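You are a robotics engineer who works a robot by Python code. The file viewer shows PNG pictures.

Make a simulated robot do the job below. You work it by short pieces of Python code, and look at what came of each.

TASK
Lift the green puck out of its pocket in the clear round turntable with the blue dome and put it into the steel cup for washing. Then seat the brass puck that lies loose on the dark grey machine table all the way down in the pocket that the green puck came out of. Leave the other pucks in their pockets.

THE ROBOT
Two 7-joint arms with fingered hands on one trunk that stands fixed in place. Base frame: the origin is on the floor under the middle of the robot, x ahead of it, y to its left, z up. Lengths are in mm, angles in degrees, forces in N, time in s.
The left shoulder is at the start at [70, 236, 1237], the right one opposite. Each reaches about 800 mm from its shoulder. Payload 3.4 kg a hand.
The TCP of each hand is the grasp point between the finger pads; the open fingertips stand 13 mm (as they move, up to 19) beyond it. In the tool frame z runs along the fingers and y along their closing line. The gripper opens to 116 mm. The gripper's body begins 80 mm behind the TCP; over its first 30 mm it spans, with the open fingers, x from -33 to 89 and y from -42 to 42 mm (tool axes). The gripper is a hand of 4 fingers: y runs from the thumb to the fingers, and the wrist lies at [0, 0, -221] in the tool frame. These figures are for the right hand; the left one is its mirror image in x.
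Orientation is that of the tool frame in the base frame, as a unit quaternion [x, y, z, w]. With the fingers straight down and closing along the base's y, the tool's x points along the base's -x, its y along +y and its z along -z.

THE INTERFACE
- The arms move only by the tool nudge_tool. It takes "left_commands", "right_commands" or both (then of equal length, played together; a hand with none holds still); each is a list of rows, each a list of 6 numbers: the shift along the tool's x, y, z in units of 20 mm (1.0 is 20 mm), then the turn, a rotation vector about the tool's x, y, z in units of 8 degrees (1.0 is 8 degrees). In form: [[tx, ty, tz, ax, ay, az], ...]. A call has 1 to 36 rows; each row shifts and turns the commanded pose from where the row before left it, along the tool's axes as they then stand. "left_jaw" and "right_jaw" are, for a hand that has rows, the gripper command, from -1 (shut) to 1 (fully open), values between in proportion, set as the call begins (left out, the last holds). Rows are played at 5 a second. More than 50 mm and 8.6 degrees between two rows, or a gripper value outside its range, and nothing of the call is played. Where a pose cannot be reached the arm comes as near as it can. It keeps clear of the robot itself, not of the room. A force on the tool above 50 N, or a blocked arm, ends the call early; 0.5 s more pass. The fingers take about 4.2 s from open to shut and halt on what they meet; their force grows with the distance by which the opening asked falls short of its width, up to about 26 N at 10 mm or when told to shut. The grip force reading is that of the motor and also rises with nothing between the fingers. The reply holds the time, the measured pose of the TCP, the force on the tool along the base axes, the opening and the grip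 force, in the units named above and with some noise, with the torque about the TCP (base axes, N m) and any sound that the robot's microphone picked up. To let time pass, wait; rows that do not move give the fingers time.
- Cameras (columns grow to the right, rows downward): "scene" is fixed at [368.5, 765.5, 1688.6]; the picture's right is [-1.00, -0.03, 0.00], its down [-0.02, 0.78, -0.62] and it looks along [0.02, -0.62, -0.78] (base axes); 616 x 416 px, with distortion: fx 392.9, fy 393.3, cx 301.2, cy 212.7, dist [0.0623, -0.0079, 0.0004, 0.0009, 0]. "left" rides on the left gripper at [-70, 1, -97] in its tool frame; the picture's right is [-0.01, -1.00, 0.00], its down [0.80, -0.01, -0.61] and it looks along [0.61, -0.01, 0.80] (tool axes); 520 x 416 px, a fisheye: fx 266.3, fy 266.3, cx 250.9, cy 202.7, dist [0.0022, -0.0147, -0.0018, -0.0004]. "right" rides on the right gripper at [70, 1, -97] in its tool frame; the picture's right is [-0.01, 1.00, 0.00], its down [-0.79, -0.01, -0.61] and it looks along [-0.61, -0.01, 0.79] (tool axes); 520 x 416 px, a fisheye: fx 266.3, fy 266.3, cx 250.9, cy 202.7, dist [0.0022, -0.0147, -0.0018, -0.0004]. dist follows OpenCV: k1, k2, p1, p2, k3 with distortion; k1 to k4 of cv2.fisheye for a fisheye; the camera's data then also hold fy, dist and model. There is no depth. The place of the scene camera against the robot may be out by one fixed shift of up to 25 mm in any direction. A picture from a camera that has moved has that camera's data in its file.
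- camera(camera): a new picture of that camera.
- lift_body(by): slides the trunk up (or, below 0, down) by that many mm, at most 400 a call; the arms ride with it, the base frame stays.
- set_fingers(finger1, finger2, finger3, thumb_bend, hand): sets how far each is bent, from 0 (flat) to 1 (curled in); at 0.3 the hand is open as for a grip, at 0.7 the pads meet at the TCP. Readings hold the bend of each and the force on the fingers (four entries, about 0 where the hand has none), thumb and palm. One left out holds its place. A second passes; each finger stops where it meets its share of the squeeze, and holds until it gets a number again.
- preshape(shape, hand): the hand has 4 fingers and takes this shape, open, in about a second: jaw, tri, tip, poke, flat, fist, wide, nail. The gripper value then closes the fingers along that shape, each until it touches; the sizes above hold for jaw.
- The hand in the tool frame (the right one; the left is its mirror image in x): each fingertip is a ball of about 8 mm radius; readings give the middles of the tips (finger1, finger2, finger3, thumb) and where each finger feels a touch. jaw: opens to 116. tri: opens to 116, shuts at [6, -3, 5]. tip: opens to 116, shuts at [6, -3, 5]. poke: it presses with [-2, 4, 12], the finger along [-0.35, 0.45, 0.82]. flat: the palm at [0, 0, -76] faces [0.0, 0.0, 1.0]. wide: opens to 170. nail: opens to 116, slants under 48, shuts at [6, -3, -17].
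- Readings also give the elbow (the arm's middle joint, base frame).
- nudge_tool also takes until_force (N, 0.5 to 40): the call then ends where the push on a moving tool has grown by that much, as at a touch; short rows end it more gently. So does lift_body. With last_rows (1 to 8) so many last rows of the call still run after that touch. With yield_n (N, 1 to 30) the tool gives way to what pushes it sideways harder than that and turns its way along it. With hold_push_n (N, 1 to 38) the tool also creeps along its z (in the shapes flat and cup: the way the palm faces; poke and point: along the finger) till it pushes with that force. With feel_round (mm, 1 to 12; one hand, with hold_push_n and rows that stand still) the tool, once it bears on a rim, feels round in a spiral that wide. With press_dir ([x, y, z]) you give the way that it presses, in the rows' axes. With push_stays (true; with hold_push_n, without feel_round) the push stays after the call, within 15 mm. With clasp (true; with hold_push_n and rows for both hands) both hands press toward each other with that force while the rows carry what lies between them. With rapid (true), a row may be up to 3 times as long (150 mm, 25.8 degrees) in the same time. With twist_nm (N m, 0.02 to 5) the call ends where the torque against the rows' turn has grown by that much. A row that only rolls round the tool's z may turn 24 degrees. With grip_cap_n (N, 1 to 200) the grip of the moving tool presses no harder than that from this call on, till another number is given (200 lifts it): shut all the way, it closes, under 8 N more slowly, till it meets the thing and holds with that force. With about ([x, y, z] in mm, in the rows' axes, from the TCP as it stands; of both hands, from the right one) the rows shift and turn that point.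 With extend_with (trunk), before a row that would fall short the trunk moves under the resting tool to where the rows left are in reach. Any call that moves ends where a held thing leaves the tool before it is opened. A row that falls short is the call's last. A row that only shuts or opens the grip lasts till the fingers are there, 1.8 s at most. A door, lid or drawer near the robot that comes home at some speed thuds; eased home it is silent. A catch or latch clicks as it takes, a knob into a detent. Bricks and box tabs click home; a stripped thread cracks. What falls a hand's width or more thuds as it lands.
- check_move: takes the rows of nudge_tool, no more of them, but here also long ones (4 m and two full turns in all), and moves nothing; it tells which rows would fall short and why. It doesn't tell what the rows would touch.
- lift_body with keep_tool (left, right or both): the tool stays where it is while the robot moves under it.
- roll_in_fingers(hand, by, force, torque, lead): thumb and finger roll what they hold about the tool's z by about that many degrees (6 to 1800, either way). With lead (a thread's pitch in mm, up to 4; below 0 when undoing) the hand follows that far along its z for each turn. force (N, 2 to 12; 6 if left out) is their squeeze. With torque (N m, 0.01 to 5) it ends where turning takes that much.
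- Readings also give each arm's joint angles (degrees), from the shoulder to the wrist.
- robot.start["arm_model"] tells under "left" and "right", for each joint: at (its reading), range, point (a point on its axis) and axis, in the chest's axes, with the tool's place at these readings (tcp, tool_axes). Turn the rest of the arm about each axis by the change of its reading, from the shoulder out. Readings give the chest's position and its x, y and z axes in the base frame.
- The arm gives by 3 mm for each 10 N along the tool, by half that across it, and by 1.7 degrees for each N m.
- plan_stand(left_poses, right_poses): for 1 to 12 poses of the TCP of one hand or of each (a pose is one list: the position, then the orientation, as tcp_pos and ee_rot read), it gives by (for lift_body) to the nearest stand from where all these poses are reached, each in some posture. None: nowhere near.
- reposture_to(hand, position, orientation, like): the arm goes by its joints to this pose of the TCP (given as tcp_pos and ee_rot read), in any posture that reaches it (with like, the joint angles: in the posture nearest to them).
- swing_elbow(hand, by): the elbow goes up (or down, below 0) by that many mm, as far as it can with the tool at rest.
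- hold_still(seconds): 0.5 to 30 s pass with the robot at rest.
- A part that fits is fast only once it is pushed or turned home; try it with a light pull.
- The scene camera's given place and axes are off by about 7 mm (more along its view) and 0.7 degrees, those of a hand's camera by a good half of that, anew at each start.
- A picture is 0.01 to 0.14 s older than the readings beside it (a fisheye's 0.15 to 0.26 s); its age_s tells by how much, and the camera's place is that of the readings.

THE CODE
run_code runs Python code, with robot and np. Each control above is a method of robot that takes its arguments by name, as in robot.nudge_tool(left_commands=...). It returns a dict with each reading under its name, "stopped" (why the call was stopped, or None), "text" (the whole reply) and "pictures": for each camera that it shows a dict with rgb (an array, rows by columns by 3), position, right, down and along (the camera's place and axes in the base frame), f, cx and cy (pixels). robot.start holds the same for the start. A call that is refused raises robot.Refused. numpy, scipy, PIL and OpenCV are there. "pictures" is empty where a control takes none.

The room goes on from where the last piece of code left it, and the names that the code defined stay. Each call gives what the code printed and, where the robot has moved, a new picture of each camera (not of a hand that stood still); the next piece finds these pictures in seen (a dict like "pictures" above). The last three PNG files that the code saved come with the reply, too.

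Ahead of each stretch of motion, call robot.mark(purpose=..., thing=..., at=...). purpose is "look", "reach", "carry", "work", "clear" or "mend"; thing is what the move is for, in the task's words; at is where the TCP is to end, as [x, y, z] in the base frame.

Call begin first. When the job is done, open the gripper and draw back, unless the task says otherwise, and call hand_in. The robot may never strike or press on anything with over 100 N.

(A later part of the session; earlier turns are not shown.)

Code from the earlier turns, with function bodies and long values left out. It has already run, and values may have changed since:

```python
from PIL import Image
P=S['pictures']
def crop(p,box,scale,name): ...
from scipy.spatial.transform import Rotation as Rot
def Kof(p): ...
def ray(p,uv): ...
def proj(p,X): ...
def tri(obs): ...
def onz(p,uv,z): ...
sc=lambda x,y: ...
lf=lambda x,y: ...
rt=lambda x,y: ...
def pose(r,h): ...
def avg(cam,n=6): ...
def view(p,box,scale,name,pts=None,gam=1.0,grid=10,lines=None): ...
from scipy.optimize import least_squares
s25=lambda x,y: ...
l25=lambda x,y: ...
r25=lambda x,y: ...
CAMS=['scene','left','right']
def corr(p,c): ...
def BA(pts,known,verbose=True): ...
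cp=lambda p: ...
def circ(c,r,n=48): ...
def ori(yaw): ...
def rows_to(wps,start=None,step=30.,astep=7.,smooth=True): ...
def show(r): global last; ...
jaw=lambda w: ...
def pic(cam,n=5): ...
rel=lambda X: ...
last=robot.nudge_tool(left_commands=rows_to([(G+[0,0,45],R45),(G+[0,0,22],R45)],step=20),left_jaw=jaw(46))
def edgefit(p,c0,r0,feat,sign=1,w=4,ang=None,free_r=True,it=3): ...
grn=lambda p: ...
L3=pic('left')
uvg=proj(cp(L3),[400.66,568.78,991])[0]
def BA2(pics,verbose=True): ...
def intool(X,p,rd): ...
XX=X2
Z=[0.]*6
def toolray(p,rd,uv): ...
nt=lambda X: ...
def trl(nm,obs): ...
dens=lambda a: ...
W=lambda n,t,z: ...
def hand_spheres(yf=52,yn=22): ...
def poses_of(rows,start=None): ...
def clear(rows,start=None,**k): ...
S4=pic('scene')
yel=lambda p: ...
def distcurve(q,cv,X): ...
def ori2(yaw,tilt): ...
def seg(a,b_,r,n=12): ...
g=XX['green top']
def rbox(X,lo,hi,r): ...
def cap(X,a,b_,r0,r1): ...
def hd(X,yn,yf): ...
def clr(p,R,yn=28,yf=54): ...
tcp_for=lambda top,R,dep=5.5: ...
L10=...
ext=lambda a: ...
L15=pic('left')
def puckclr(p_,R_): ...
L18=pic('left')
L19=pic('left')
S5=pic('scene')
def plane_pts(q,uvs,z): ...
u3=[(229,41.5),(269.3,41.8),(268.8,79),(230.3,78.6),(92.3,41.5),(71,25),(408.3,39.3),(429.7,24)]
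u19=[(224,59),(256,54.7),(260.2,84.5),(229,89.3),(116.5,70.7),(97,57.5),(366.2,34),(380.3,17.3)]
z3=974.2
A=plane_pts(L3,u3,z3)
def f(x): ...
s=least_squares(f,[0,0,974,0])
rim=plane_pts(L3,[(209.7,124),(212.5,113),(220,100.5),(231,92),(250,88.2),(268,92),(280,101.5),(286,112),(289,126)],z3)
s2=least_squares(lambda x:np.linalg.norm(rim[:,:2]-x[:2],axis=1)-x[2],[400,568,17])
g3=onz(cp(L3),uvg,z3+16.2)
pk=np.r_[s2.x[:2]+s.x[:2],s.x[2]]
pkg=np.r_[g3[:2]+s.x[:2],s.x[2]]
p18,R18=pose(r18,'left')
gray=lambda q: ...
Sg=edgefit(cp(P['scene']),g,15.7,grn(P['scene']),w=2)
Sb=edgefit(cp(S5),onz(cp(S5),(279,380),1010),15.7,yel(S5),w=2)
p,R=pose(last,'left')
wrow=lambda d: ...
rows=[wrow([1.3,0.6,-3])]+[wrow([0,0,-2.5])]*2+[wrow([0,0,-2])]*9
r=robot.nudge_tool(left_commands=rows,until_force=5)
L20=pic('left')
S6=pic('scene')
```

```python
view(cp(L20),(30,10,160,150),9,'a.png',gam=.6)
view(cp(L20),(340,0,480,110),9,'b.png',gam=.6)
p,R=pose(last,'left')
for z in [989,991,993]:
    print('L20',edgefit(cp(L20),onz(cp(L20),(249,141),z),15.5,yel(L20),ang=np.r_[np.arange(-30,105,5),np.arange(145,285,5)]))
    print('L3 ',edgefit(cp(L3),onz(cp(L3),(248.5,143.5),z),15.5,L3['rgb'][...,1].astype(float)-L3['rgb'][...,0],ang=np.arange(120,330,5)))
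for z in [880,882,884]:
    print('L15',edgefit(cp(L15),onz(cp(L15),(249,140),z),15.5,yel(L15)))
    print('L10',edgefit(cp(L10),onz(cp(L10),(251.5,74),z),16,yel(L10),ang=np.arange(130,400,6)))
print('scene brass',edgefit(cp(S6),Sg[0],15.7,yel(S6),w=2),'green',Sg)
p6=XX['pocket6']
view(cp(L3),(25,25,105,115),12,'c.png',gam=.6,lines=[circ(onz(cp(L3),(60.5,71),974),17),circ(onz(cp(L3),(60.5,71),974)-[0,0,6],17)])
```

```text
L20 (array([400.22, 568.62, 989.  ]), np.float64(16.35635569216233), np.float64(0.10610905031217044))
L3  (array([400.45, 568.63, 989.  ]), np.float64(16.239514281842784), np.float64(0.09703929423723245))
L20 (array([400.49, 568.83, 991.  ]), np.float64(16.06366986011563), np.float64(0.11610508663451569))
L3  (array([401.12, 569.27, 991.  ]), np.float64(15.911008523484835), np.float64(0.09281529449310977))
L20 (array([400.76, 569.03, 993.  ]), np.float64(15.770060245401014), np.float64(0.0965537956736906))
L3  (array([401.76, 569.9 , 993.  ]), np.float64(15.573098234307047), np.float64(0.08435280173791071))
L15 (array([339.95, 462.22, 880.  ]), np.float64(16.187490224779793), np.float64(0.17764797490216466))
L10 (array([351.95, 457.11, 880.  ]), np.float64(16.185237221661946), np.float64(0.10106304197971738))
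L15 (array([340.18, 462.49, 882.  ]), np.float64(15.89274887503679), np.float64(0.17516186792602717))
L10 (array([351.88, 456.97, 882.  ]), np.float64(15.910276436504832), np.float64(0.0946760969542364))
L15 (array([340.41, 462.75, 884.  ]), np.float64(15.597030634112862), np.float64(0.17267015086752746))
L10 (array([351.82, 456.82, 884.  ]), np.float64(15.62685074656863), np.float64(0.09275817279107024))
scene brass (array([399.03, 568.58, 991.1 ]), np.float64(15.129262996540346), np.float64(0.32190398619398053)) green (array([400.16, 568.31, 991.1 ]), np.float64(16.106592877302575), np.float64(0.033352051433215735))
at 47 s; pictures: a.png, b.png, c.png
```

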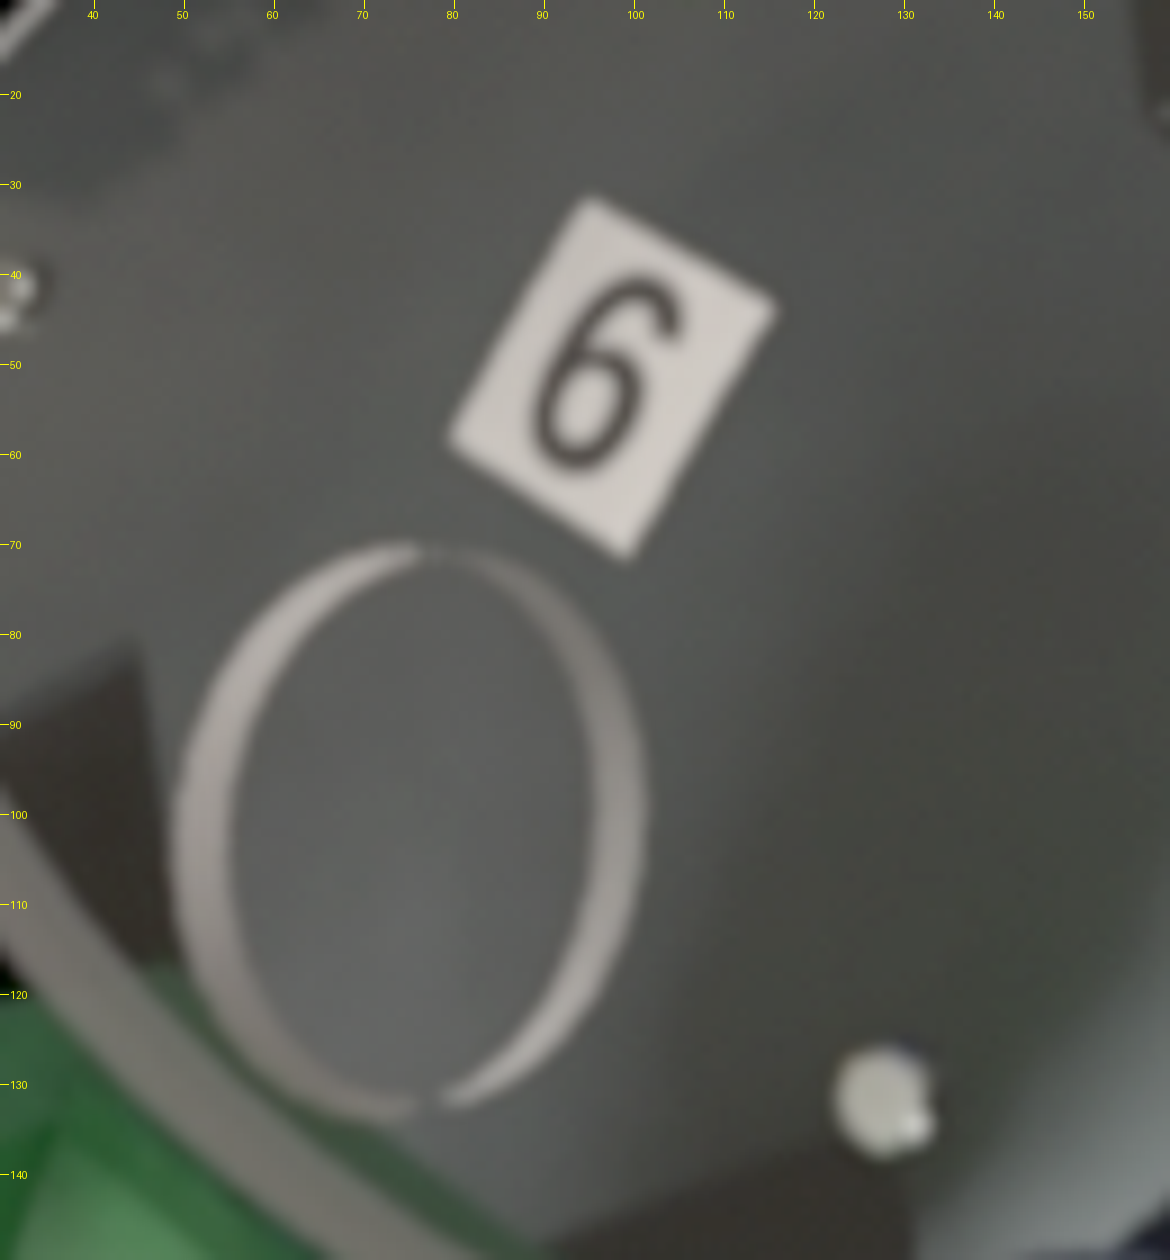

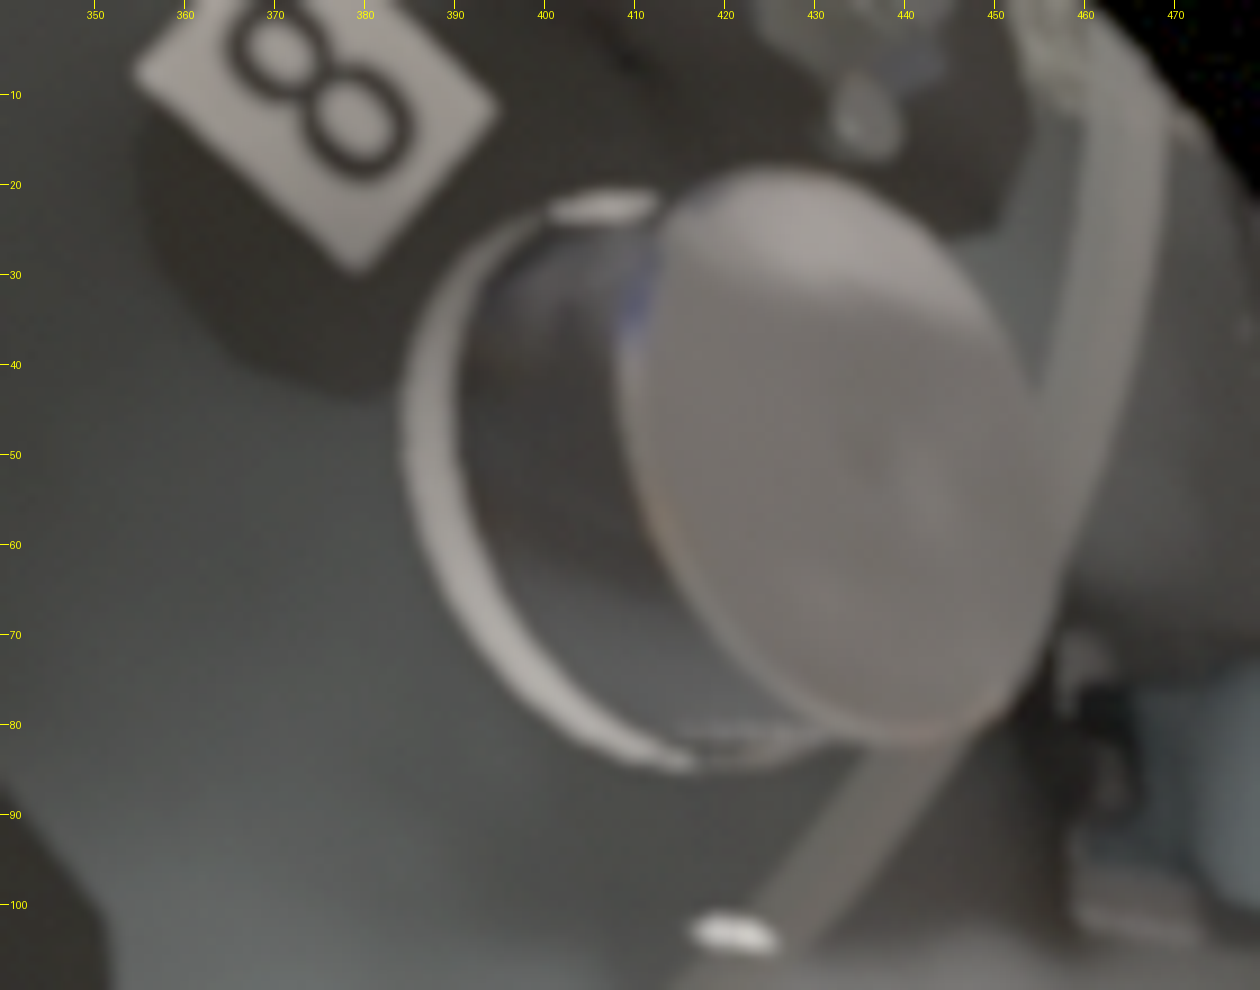

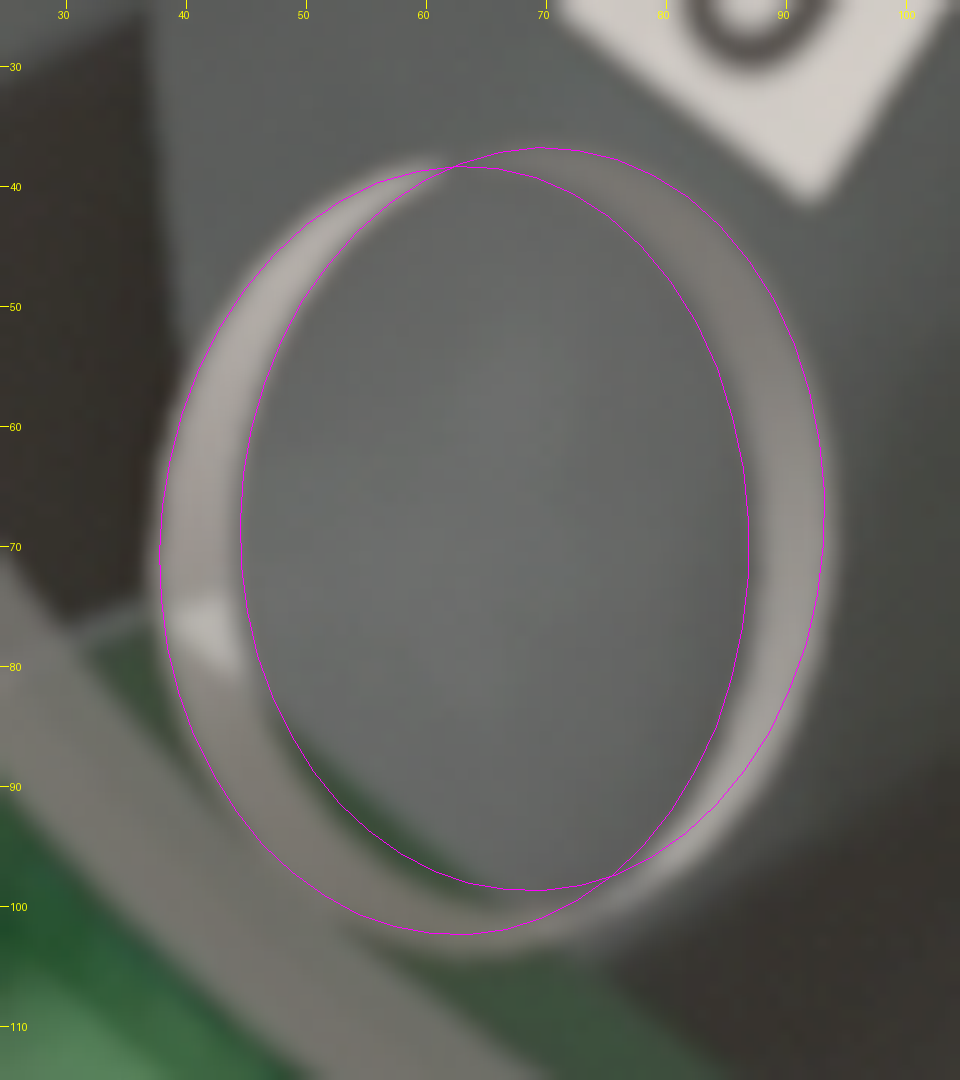

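```python
robot.mark(purpose='clear',thing='brass puck',at=[386,556.7,989])
r=robot.set_fingers(finger1=0.53,thumb_bend=0.53,hand='left');show(r)
L21=pic('left');S7=pic('scene')
for z in [989,991,993]:
    print('L21',edgefit(cp(L21),onz(cp(L21),(249,141),z),15.5,yel(L21)))
view(cp(L21),(140,30,360,250),5,'a.png',gam=.6)
view(cp(S7),(210,335,340,416),9,'b.png',gam=.6,lines=[circ(Sg[0],16)])
p,R=pose(last,'left')
out=W(-70,-215,1110)
rows=rows_to([(p+[0,0,65],R),(W(20,-262,1085),ori2(42,12)),(out,ori2(50,12))],step=24)
for p_,R_ in poses_of(rows): print(nt(p_),clr(p_,R_,yn=33,yf=54))
print(robot.check_move(left_commands=rows)['text'])
```

```text
t 48.2 stopped None pos [384.1 556.5 988.9] rpy [ -0.26 -14.57  36.94]
   left_force [0.9, -0.4, -0.2]
   left_mean force [-0.21, 0.04, 0.2]
   left_wrist_torque [0.0, 0.03, 0.01]
   left_width 51.9
   left_gripper_force 0.1
   left_shape fingers
   left_bend [0.52, 0.33, 0.38, 0.52]
   left_finger forces [0.0, 0.0, 0.0, 0.0, 0.1, 0.0]
   left_fingertips [[-18.8, 33.3, 5.3], [18.8, 60.8, 5.0], [19.7, -54.2, 4.5], [-18.8, -32.6, 5.2]]
   left_joint angles [15.6, 115.0, -40.8, 106.4, -82.1, 50.6, -47.4]
   left_elbow [63.4, 493.8, 1337.3]
   trunk travel left (down, up) [-744.0, 196.0]
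   chest position [2.5, 2.3, 1237.3]
L21 (array([401.22, 568.68, 989.  ]), np.float64(16.10807881877612), np.float64(0.16395716484537015))
L21 (array([401.48, 568.88, 991.  ]), np.float64(15.809475093063353), np.float64(0.15962518609793275))
L21 (array([401.73, 569.08, 993.  ]), np.float64(15.511022957670132), np.float64(0.16200857191573093))
[  67.4  -285.71  998.7 ] {'post': (11.5, 'f2'), 'disc': (12.1, 'f2')}
[  67.4  -285.71 1014.94] {'post': (16.0, 'f2')}
[  66.41 -285.22 1035.71] {'post': (21.2, 'f2')}
[  60.06 -282.04 1054.33] {}
[  45.94 -274.98 1067.98] {}
[  28.18 -266.03 1078.68] {}
[   9.65 -256.54 1087.08] {}
[  -9.64 -246.52 1093.23] {}
[ -29.17 -236.32 1098.66] {}
[ -47.58 -226.7  1103.77] {}
[ -61.57 -219.4  1107.66] {}
[ -70. -215. 1110.] {}
every row is in reach
left fingertips at the last pose, as now bent (base frame): [[324.0, 447.0, 1108.0], [279.0, 436.0, 1100.0], [367.0, 362.0, 1100.0], [375.0, 404.0, 1108.0]]
at 48 s; pictures: scene, left, a.png, b.png
```

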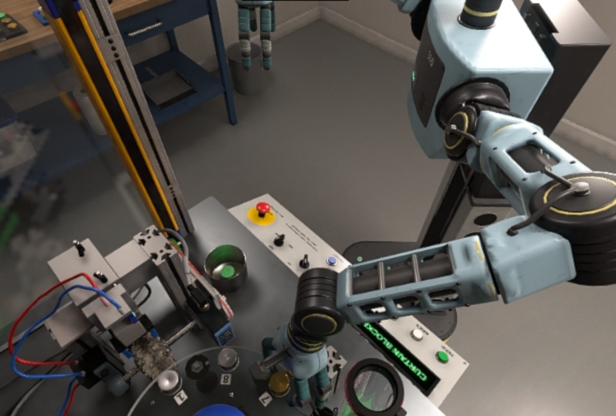

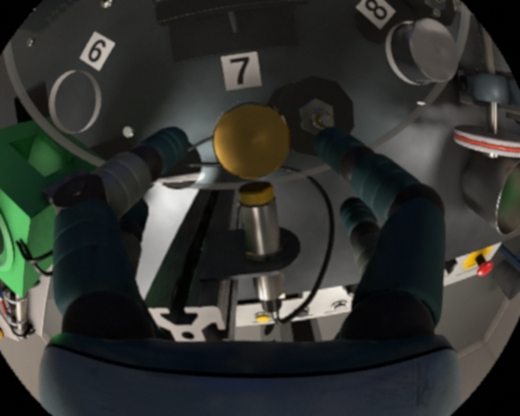

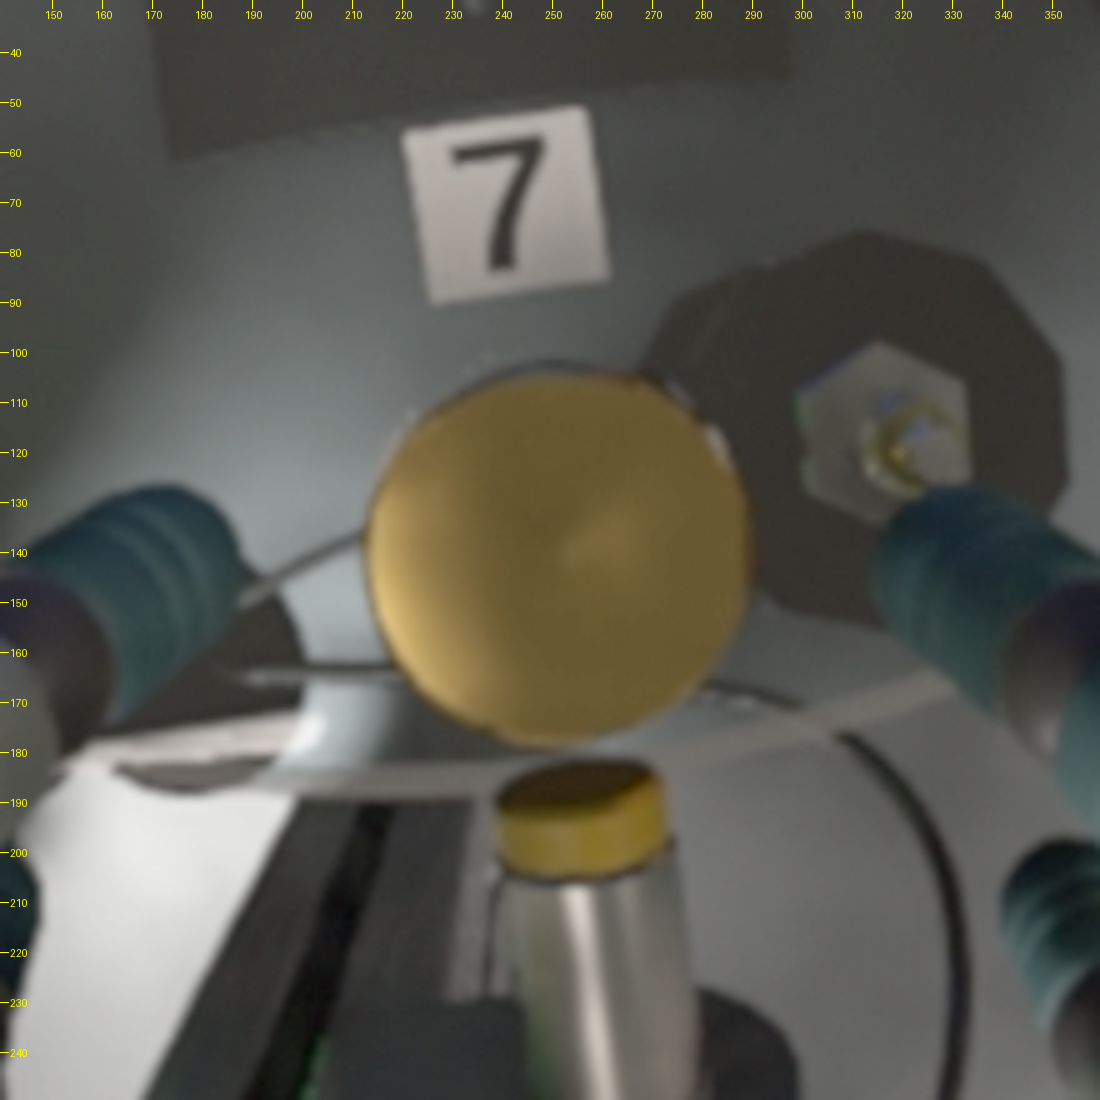

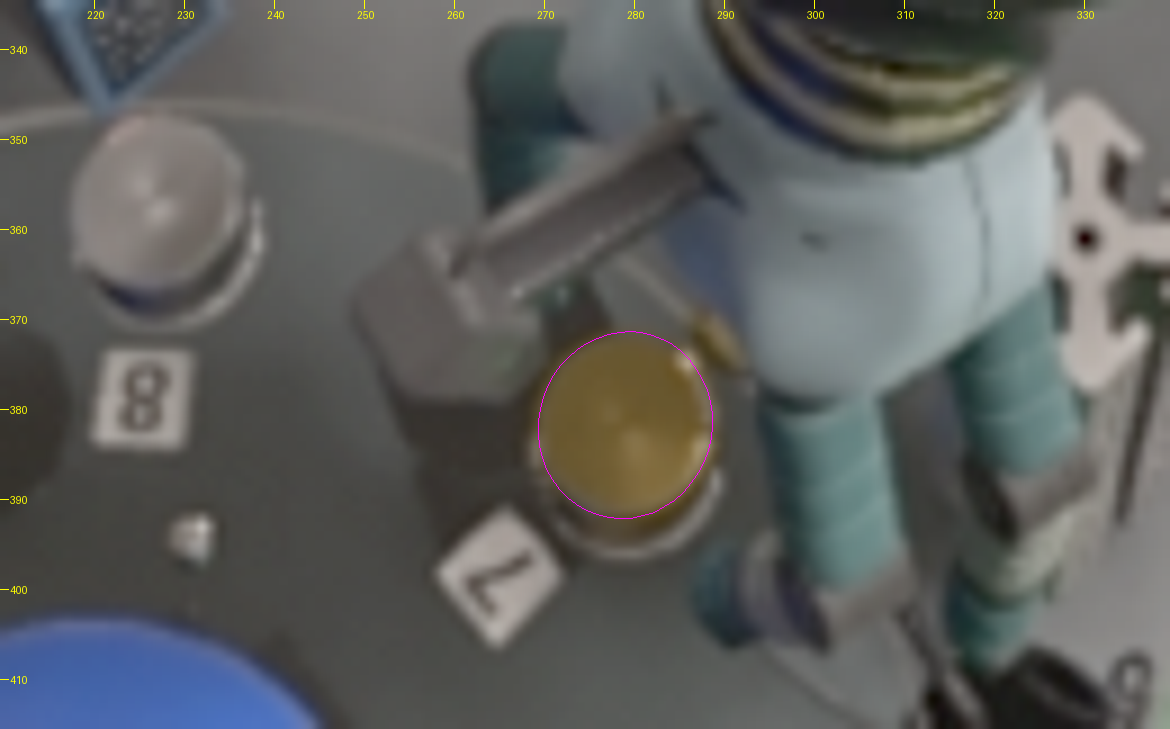

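```python
home=[319.6,344.9,1170.]
robot.mark(purpose='clear',thing='brass puck',at=home)
wrow=lambda d:np.r_[R.inv().apply(d)/20,0,0,0].tolist()
up=[wrow([0,0,d]) for d in (8,16,22,24)]
st=poses_of(up)[-1]
rows=rows_to([(W(-20,-250,1120),ori2(28,10)),(home,ori(0))],start=st,step=26)
cl=[clr(p_,R_,yn=66,yf=66) for p_,R_ in poses_of(rows,st)];print(cl,clear(rows,start=st,yn=66,yf=66))
t=robot.check_move(left_commands=up+rows)['text'];print(t)
if t.startswith('every') and all(v[0]>10 for d in cl for v in d.values()):
    r=robot.nudge_tool(left_commands=up);last=r;print(r['stopped'],r['left_tcp_pos'])
    if r['stopped'] is None:
        r=robot.nudge_tool(left_commands=rows+[Z],left_jaw=1);show(r)
```

```text
[{}, {}, {}, {}, {}, {}, {}, {}, {}, {}, {}, {}] {'gantry': (151.4, 2), 'plate': (67.4, 1), 'cable': (127.8, 3), 'cable2': (61.6, 1), 'laser': (27.3, 0), 'belt': (121.8, 0), 'curtain': (253.0, 11), 'post': (33.8, 0), 'sbracket': (51.8, 1), 'tube': (37.3, 0), 'block': (38.1, 0), 'cup': (211.7, 0)}
every row is in reach
left fingertips at the last pose, as now bent (base frame): [[339.0, 379.0, 1164.0], [301.0, 406.0, 1164.0], [301.0, 291.0, 1164.0], [339.0, 312.0, 1164.0]]
None [385.9, 557.3, 1058.5]
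t 52.4 stopped None pos [ 320.8  344.  1169. ] rpy [ 0.34 -0.    0.11]
   left_force [-0.3, -0.7, 0.1]
   left_wrist_torque [-0.03, 0.0, -0.01]
   left_width 115.9
   left_gripper_force 0.0
   left_shape tip
   left_bend [0.3, 0.3, 0.3, 0.28]
   left_finger forces [0.0, 0.1, 0.1, 0.0, 0.0, 0.0]
   left_fingertips [[-19.1, 66.0, 5.1], [19.1, 66.1, 4.8], [18.6, -66.1, 5.1], [-18.1, -66.2, 5.5]]
   left_joint angles [22.6, 125.7, -4.6, 127.1, -51.6, 86.1, -62.9]
   left_elbow [36.8, 459.8, 1396.0]
   left joints allow a turn about the tool's z of [120.0, -250.0]
   trunk travel left (down, up) [-744.0, 196.0]
   chest position [2.8, 1.2, 1236.6]
at 52 s; pictures: scene, left
```

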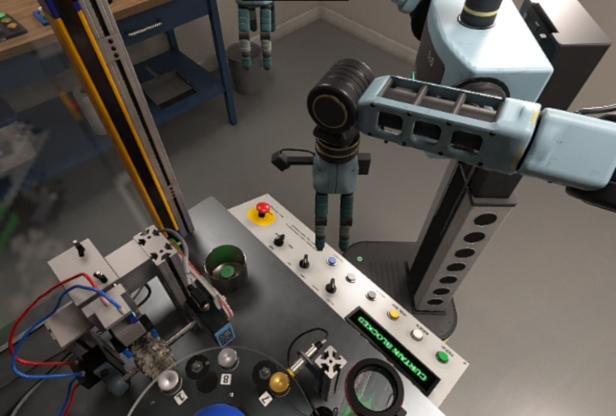

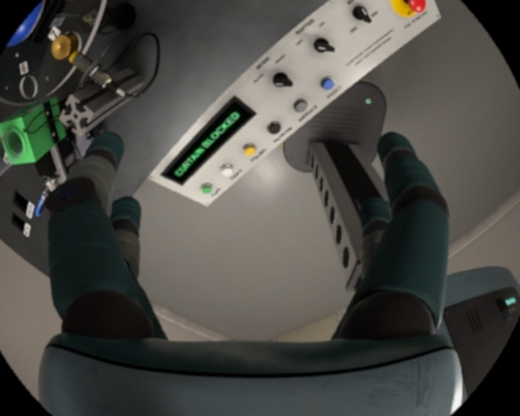

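```python
F={k:pic(k) for k in CAMS}
def pair(k,box,s,name,sh=(0,0)):
    ims=[]
    for q,d in ((P[k],(0,0)),(F[k],sh)):
        a=(255*(q['rgb']/255.)**.65).astype(np.uint8)
        im=Image.fromarray(a).crop((box[0]+d[0],box[1]+d[1],box[2]+d[0],box[3]+d[1]));ims.append(np.array(im.resize((im.width*s,im.height*s),Image.BICUBIC)))
    Image.fromarray(np.vstack(ims)).save(name)
pair('left',(30,18,110,72),12,'a.png',(2,2))
pair('right',(470,70,520,108),16,'b.png')
pair('scene',(110,195,470,416),3,'c.png')
```

```text
at 52 s; pictures: a.png, b.png, c.png
```

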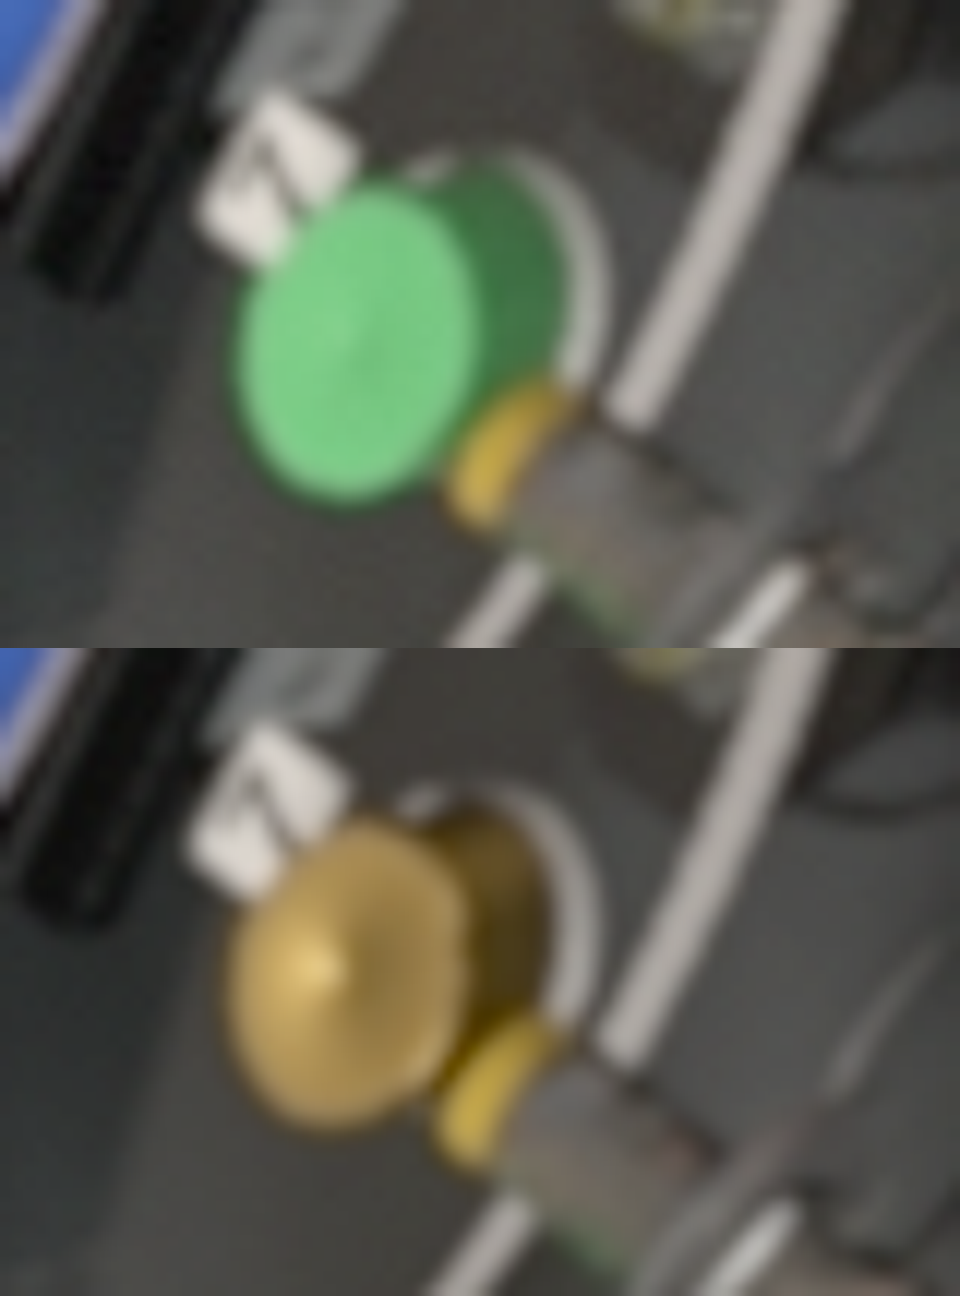

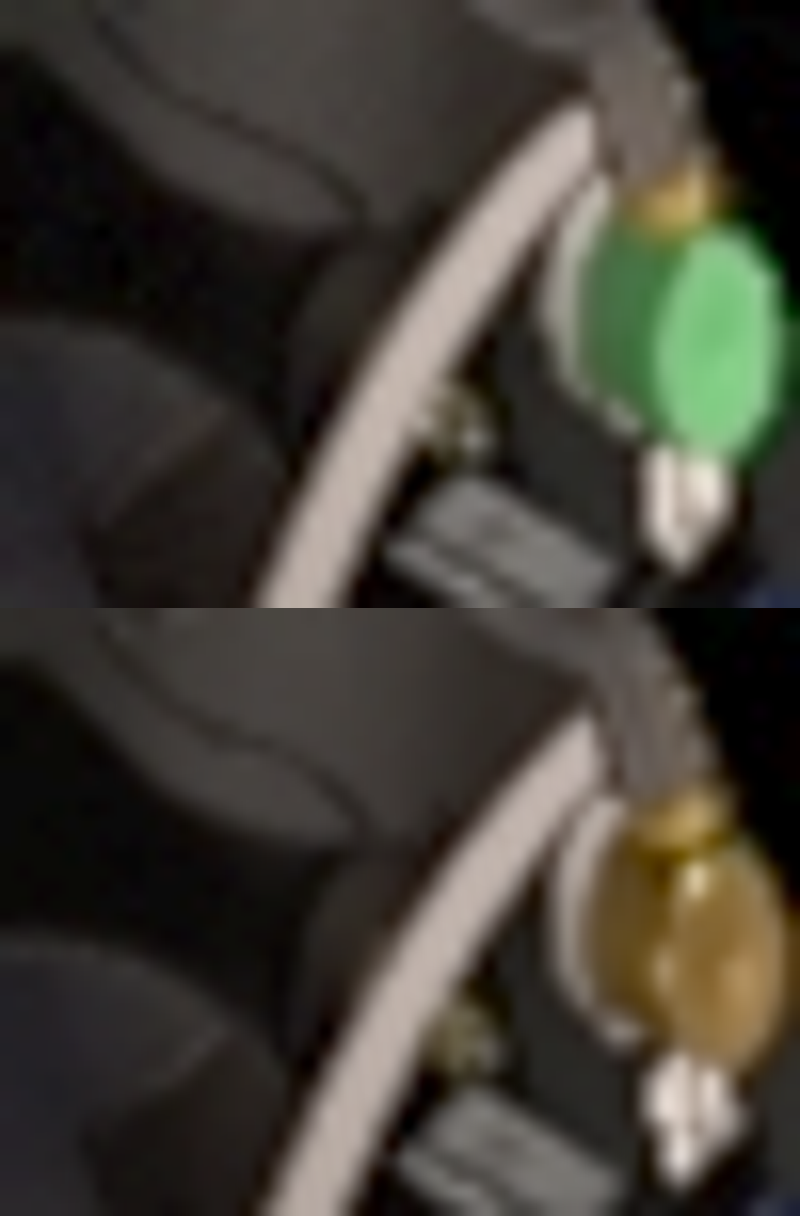

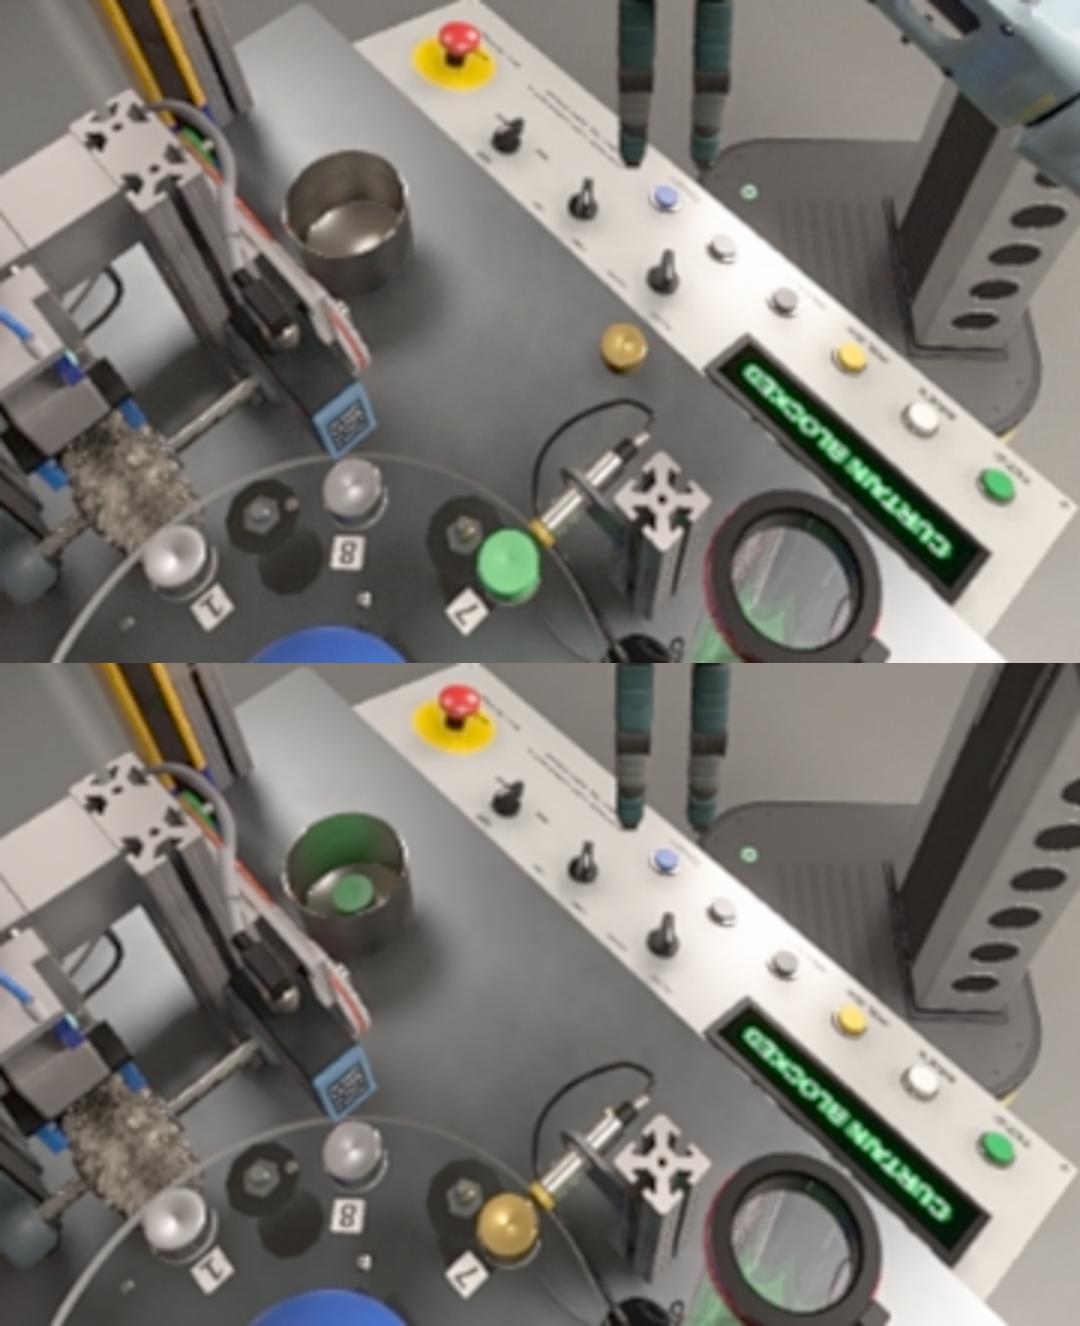

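Request:
hand_in()

```text
Handed in.
```

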